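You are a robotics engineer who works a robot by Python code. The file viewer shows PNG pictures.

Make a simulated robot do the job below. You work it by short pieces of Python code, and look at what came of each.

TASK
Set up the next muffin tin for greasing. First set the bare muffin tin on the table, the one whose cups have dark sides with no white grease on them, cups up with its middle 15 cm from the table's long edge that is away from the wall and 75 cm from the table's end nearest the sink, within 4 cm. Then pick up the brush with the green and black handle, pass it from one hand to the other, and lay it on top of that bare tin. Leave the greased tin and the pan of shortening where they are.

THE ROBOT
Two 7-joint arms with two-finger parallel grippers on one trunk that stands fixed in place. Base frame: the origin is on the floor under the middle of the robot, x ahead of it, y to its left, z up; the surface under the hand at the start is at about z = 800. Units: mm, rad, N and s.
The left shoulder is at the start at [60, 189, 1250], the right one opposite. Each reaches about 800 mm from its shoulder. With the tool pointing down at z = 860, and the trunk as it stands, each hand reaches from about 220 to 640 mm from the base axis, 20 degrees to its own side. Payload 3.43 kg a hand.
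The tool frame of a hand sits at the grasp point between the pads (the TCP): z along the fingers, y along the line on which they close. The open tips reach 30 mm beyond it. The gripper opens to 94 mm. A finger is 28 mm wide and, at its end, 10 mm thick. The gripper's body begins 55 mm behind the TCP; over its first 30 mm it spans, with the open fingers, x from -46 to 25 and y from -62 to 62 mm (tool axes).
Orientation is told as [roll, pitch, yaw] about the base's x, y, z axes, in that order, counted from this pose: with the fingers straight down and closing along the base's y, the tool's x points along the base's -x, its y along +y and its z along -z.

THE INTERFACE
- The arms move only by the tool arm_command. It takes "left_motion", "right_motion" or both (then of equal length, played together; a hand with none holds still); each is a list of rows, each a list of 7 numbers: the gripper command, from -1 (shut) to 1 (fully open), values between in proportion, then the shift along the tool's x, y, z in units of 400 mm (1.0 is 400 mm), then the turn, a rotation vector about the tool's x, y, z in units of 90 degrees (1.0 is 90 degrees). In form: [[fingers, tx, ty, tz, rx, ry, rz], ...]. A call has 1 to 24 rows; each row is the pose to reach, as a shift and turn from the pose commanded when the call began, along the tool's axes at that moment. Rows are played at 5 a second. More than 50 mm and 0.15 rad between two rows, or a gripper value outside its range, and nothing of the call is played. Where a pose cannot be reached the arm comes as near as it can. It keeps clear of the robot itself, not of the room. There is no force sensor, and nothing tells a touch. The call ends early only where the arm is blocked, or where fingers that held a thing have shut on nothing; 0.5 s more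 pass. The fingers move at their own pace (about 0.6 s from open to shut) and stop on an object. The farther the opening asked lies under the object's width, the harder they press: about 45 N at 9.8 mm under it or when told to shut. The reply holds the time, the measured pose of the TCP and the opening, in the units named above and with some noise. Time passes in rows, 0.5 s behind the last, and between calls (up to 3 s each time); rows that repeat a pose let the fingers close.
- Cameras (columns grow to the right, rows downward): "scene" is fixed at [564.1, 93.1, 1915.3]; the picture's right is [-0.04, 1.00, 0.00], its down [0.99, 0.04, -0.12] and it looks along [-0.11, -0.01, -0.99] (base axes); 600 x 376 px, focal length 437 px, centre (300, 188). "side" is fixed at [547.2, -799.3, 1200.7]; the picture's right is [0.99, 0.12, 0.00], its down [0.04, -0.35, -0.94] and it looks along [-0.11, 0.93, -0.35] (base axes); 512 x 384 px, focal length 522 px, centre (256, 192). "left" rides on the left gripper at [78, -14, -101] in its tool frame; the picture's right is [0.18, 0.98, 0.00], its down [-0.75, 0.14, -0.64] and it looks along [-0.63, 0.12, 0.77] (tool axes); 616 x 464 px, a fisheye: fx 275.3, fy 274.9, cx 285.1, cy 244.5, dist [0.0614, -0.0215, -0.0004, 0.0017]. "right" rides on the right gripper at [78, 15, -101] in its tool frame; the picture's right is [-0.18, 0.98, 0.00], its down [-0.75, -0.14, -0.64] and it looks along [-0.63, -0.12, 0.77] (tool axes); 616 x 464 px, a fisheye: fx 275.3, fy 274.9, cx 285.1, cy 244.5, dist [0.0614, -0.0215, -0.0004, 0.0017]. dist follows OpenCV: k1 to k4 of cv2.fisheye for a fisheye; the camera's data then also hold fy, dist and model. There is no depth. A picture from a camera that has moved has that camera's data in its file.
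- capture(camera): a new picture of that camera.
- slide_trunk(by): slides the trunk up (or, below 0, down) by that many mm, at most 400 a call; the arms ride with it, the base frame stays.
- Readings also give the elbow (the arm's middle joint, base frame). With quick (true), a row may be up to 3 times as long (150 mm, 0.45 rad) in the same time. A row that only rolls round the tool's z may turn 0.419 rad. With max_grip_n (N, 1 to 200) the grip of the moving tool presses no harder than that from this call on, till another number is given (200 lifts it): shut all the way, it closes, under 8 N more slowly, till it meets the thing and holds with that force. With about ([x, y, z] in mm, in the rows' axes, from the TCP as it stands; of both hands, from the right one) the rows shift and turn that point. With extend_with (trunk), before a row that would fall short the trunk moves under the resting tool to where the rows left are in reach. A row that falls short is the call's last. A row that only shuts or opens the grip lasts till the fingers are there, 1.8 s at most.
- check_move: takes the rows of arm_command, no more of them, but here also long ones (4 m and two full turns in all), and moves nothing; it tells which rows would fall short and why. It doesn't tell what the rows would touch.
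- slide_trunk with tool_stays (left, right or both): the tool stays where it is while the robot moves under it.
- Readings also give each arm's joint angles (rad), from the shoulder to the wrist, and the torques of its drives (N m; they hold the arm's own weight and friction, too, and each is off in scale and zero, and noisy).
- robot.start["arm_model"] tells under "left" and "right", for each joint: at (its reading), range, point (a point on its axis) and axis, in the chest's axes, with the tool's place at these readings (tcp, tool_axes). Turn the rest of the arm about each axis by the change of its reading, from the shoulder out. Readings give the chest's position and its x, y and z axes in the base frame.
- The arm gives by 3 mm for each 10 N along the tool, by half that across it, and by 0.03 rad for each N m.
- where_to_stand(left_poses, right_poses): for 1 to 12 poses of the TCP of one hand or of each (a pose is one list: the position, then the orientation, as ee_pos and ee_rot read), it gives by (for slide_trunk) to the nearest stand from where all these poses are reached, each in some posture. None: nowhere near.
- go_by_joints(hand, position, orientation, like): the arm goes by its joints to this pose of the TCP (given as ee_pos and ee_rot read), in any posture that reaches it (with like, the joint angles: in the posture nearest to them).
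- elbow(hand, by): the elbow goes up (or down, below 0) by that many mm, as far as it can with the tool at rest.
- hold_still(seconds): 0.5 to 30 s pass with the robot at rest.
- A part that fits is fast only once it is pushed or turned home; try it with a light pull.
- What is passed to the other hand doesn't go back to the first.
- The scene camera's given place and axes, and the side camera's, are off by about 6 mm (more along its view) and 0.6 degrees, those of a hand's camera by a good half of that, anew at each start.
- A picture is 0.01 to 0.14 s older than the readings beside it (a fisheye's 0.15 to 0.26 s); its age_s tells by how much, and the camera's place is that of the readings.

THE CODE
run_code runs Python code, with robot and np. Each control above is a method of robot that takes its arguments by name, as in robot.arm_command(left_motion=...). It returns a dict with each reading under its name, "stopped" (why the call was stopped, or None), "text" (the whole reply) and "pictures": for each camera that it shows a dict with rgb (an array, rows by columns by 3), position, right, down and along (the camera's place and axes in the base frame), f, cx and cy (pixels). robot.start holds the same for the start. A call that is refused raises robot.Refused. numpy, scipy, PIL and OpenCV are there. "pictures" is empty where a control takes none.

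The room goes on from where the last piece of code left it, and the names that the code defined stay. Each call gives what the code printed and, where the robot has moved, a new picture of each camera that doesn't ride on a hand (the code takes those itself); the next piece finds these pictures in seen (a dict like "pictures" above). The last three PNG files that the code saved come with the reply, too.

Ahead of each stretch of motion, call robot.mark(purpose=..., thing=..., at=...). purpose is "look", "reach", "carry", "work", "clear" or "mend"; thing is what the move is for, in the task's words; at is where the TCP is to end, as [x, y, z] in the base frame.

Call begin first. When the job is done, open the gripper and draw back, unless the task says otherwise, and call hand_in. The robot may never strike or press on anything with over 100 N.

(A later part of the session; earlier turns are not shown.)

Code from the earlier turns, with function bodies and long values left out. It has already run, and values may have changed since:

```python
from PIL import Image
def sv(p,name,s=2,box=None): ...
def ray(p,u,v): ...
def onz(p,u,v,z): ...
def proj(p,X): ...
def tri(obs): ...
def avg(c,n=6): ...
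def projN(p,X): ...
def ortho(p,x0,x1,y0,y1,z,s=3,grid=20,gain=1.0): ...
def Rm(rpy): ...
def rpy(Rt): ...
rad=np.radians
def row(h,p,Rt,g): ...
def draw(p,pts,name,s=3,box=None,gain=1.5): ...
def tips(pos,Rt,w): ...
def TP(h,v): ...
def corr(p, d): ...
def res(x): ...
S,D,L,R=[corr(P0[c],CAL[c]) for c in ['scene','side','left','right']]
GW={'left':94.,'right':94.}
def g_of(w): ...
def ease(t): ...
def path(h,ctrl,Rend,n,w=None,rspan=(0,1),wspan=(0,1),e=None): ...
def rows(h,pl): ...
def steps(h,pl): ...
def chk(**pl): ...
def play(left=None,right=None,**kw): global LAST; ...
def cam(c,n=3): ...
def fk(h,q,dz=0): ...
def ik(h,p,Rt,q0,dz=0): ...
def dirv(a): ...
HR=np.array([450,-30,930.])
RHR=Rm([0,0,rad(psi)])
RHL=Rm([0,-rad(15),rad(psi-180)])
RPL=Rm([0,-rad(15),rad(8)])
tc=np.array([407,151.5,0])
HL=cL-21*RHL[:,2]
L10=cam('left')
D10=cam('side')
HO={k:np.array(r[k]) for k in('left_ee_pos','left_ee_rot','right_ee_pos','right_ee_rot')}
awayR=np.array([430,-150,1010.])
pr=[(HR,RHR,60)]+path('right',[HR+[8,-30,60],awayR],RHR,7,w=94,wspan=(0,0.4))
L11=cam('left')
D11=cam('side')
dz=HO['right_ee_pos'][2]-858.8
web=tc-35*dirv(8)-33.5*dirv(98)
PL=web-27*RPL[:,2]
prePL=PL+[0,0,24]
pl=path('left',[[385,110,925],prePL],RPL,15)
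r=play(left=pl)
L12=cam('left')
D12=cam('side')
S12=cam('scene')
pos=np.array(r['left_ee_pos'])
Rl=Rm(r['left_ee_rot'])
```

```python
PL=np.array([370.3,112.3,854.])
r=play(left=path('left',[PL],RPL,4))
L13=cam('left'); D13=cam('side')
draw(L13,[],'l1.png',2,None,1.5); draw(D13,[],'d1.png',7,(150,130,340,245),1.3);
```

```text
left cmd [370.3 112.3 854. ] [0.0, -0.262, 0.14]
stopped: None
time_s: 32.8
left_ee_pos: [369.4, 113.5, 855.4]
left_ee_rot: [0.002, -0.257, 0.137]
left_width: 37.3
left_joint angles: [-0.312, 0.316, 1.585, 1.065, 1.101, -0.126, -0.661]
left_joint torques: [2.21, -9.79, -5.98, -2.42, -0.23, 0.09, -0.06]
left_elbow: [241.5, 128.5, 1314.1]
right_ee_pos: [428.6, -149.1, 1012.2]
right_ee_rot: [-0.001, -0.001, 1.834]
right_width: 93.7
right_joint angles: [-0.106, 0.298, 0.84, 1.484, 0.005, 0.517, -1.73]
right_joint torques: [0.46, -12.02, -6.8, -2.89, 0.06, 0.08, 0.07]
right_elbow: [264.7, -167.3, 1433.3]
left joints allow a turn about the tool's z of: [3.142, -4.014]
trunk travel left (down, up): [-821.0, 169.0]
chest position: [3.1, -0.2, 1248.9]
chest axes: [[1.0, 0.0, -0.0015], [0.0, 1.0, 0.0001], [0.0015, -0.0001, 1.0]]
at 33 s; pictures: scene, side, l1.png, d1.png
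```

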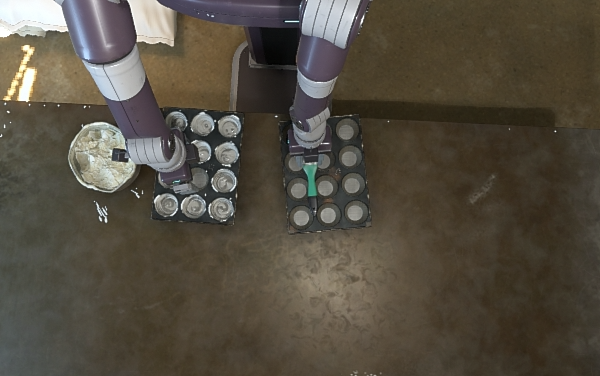

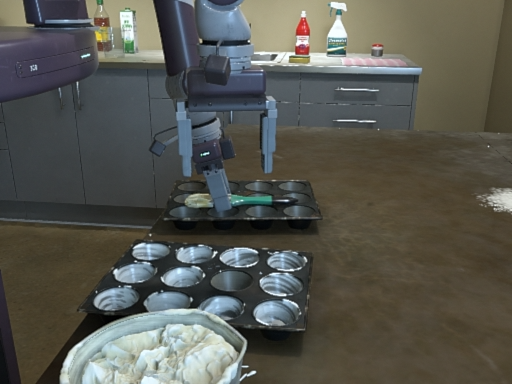

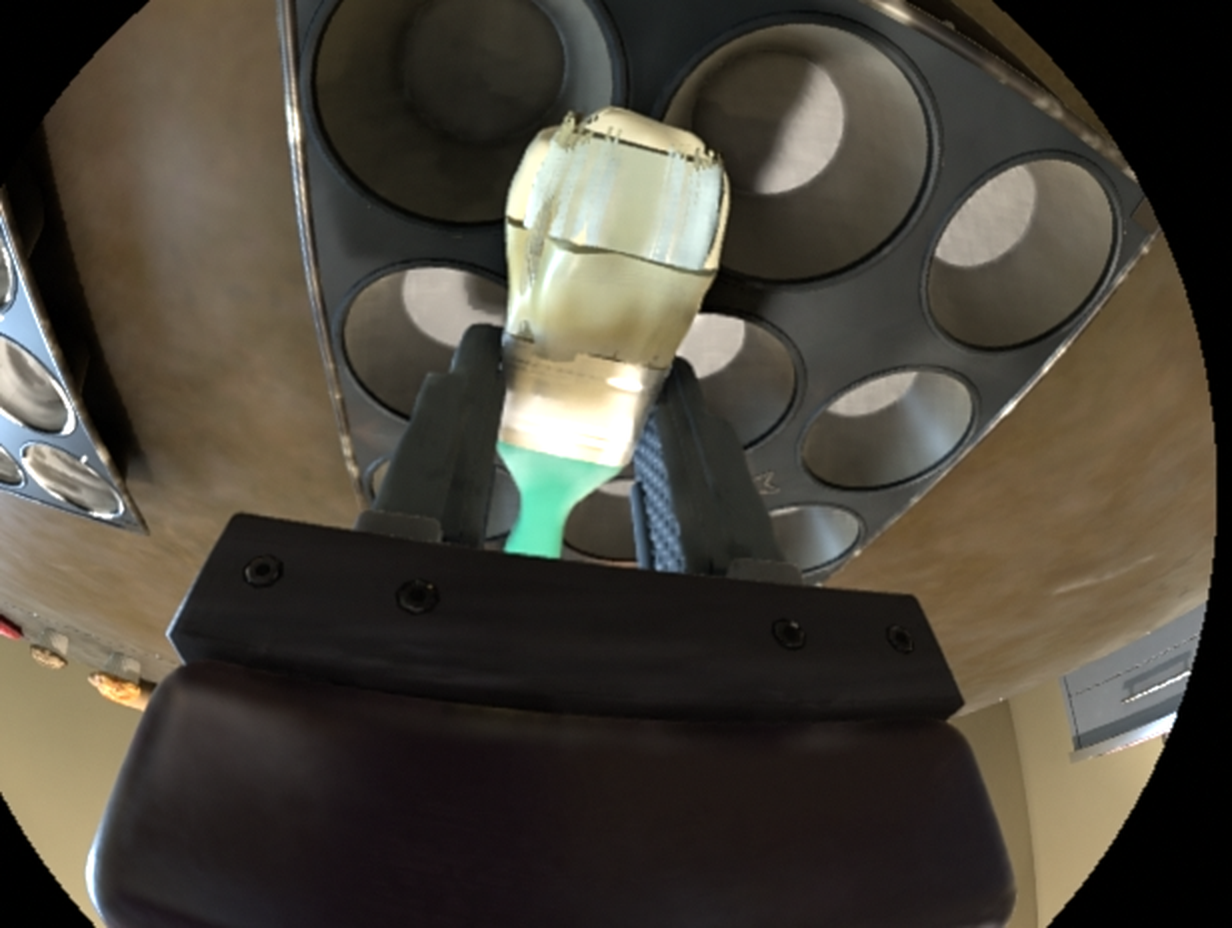

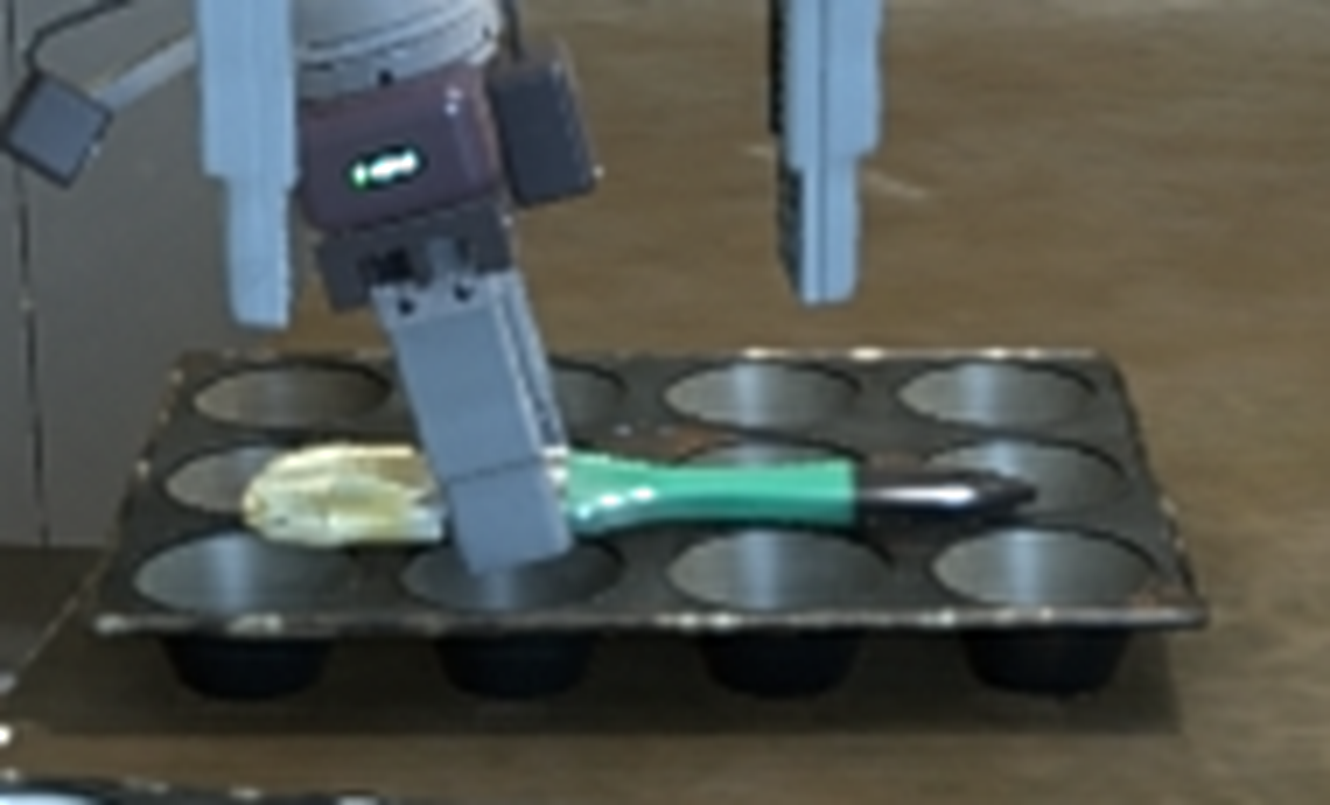

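```python
awayL=np.array([400,260,1020.])
robot.mark(purpose='clear',thing='brush with the green and black handle',at=[float(v) for v in awayL])
GW['left']=62
pl=[(PL,RPL,62)]+path('left',[PL+[0,0,70],PL+[10,20,140],awayL],Rm([0,-rad(5),0]),9,w=94,wspan=(0.2,0.6))
t=chk(left=pl)
if 'every row' in t:
    r=play(left=pl)
    L14=cam('left'); D14=cam('side'); S14=cam('scene',6)
    Image.fromarray(np.vstack([ortho(p,220,590,-500,320,827,1.6,grid=50,gain=1.4) for p in (S,S14)])).save('o1.png')
    draw(D14,[],'d1.png',7,(150,130,340,245),1.3); draw(L14,[],'l1.png',2,None,1.4);
```

```text
left max step (np.float64(37.147112179850325), 0.03401569466636679)
every row is in reach
left cmd [ 400.  260. 1020.] [-0.0, -0.087, 0.0]
stopped: None
time_s: 37.2
left_ee_pos: [399.4, 260.7, 1020.1]
left_ee_rot: [0.001, -0.088, 0.001]
left_width: 92.0
left_joint angles: [0.22, 0.747, -0.152, 2.29, 0.105, 0.173, -0.323]
left_joint torques: [2.06, -11.55, -5.53, -2.32, -0.18, 0.17, -0.15]
left_elbow: [278.4, 237.8, 1478.3]
right_ee_pos: [428.9, -149.6, 1012.3]
right_ee_rot: [-0.001, -0.001, 1.834]
right_width: 93.7
right_joint angles: [-0.106, 0.293, 0.857, 1.471, 0.005, 0.518, -1.73]
right_joint torques: [0.28, -12.95, -6.66, -2.54, 0.06, -0.02, 0.08]
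right_elbow: [264.7, -167.3, 1433.3]
left joints allow a turn about the tool's z of: [2.618, -3.316]
trunk travel left (down, up): [-821.0, 169.0]
chest position: [2.0, 0.6, 1249.1]
chest axes: [[1.0, 0.0, -0.0018], [0.0, 1.0, -0.0002], [0.0018, 0.0002, 1.0]]
at 37 s; pictures: scene, side, o1.png, d1.png, l1.png
```

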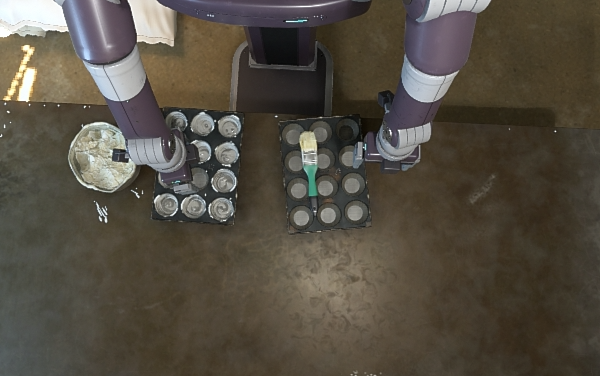

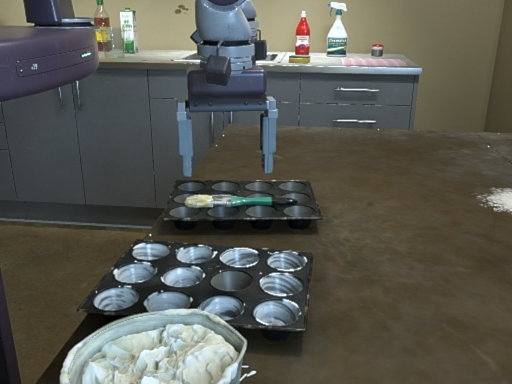

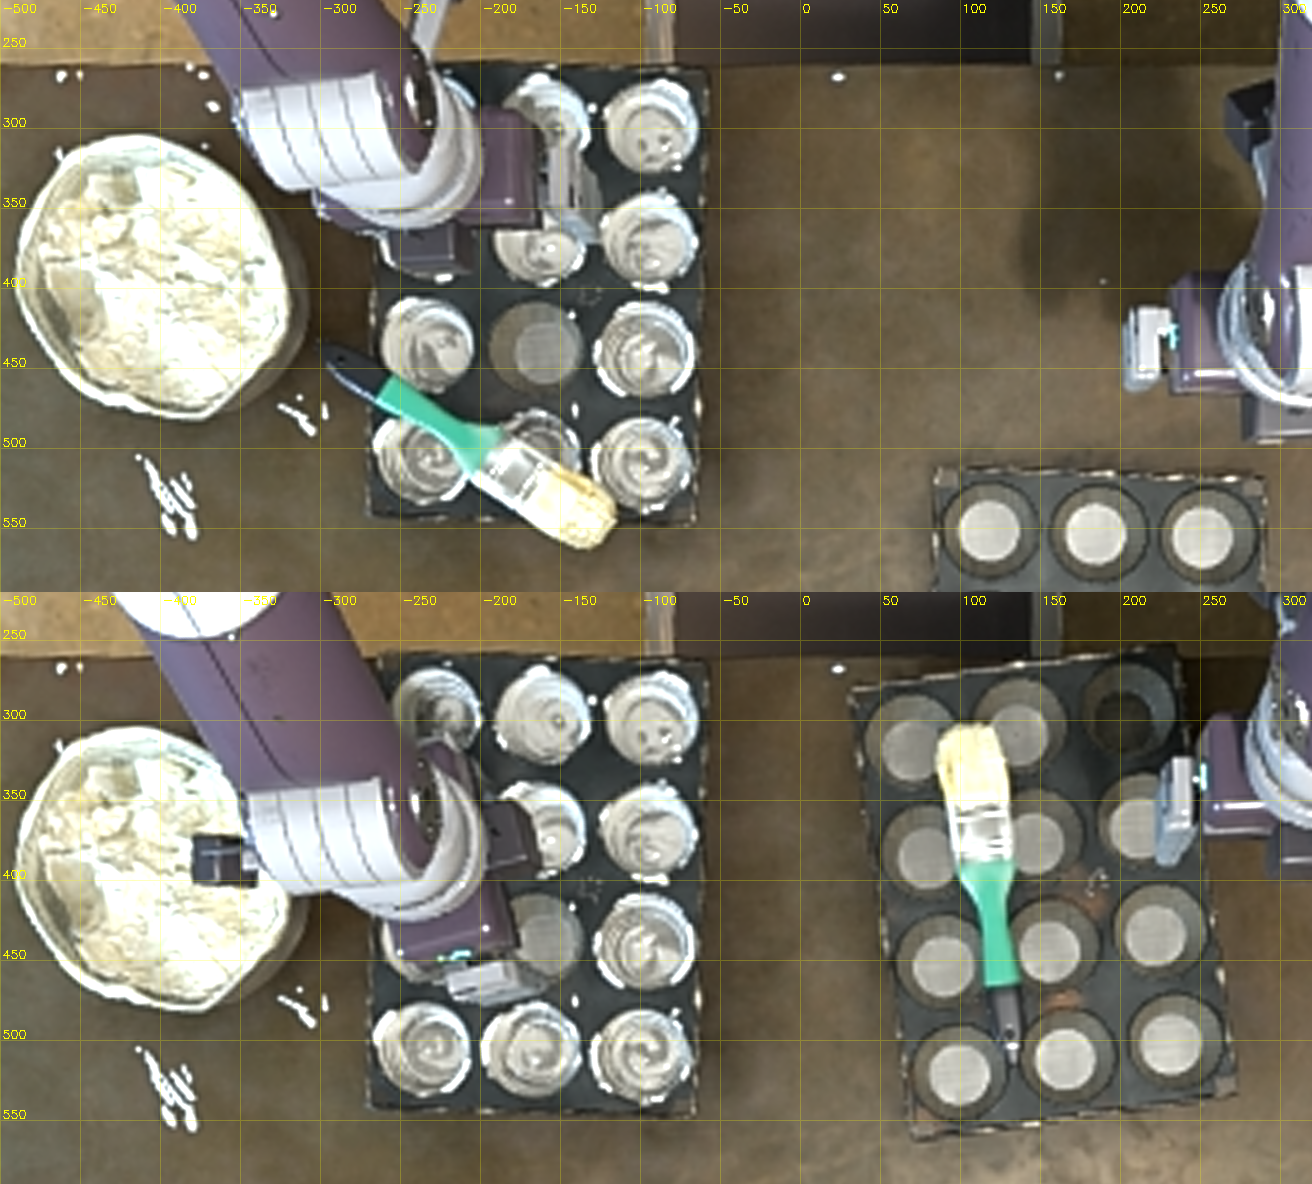

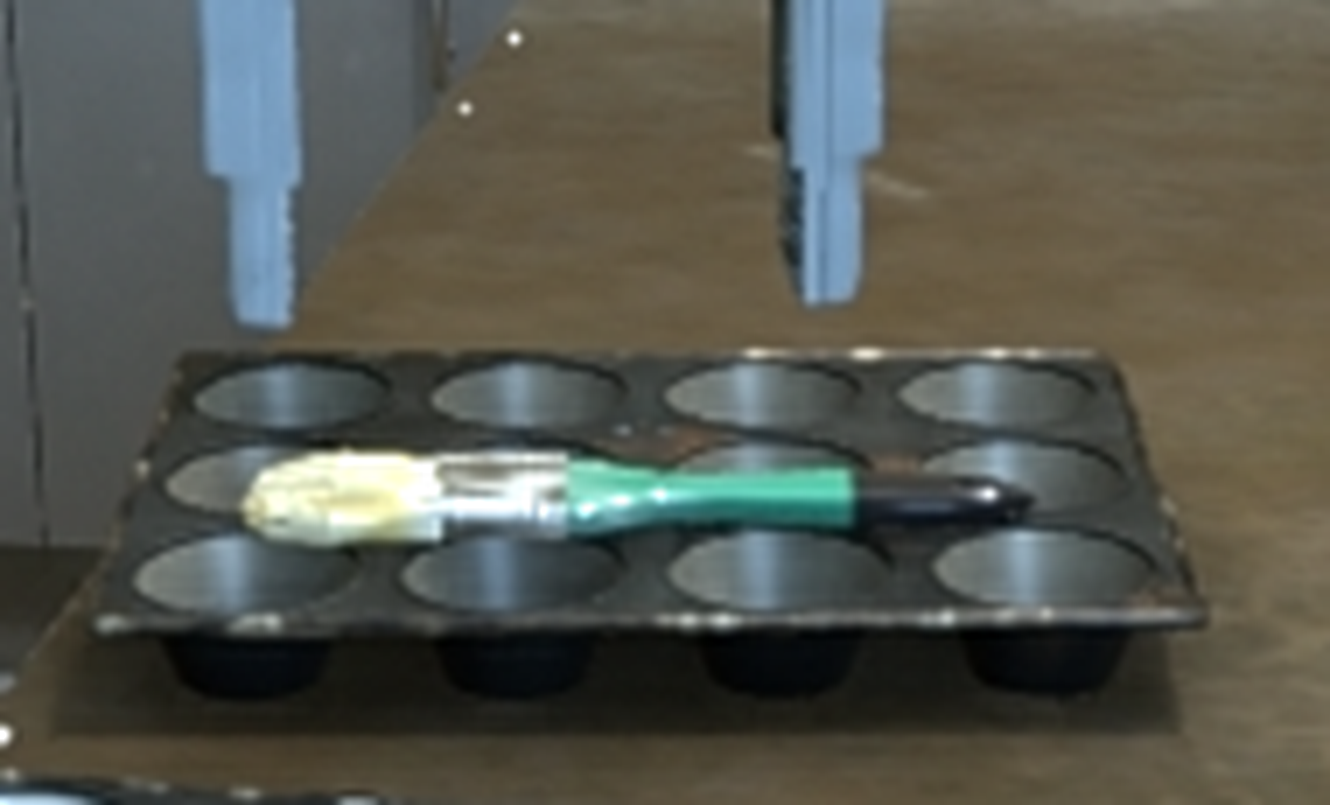

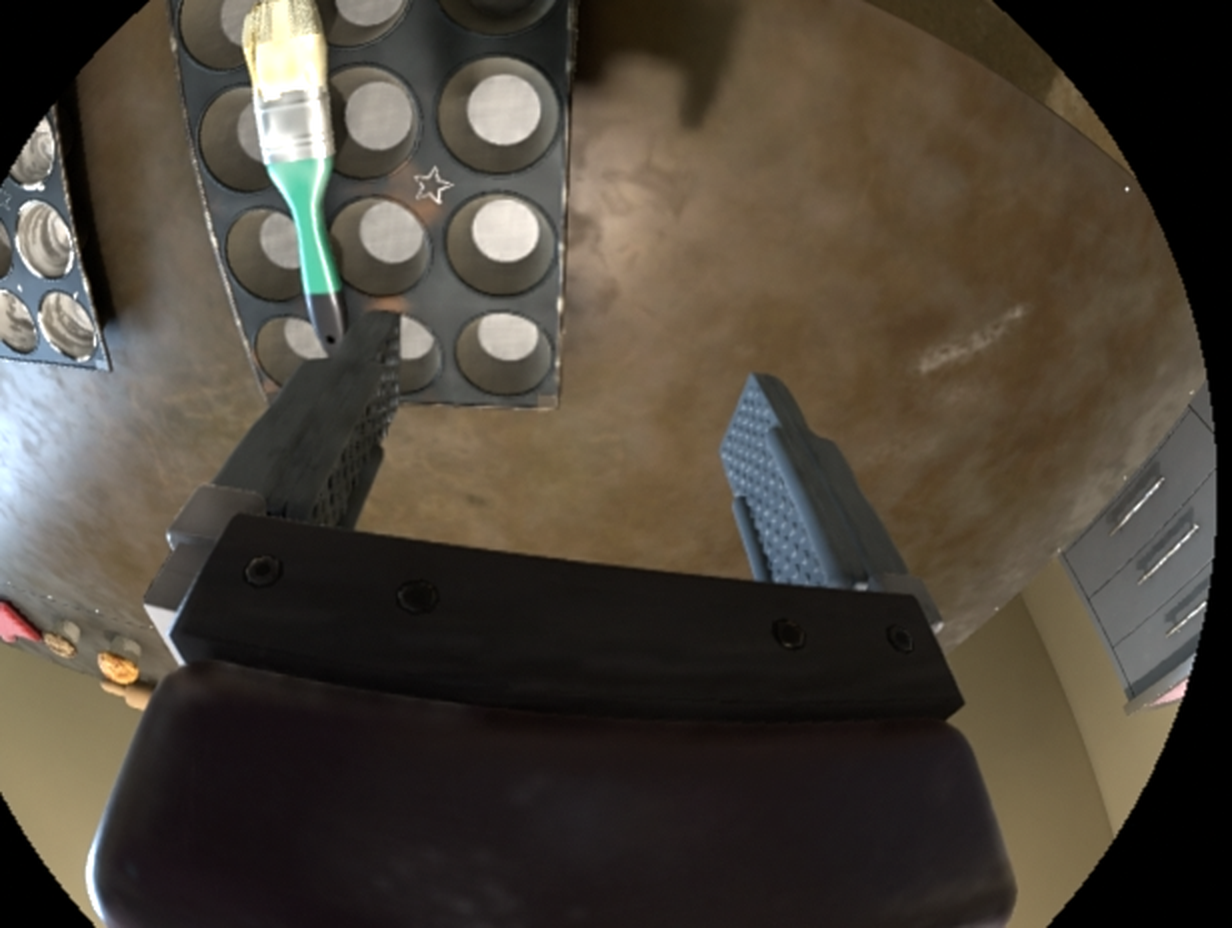

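```python
print('end',[onz(L14,u/2,v/2,799.5) for u,v in [(1190,403),(1130,480),(1060,553),(1000,610)]])
print('near',[onz(L14,u/2,v/2,799.5) for u,v in [(900,16),(1045,104),(1125,167)]])
print('star',onz(L14,433/2,185/2,827),'middle',onz(L14,433/2,185/2,827)-33.5*dirv(98))
```

```text
end [array([379.1, 900.4, 799.5]), array([492.1, 901.4, 799.5]), array([618.7, 895.5, 799.5]), array([738.2, 895.3, 799.5])]
near [array([249.9, 404. , 799.5]), array([249.8, 518.8, 799.5]), array([249.2, 611.8, 799.5])]
star [399.8 185.5 827. ] middle [404.5 152.3 827. ]
at 37 s; pictures: none, as the robot has not moved
```

Request:
hand_in()

```text
Handed in.
```

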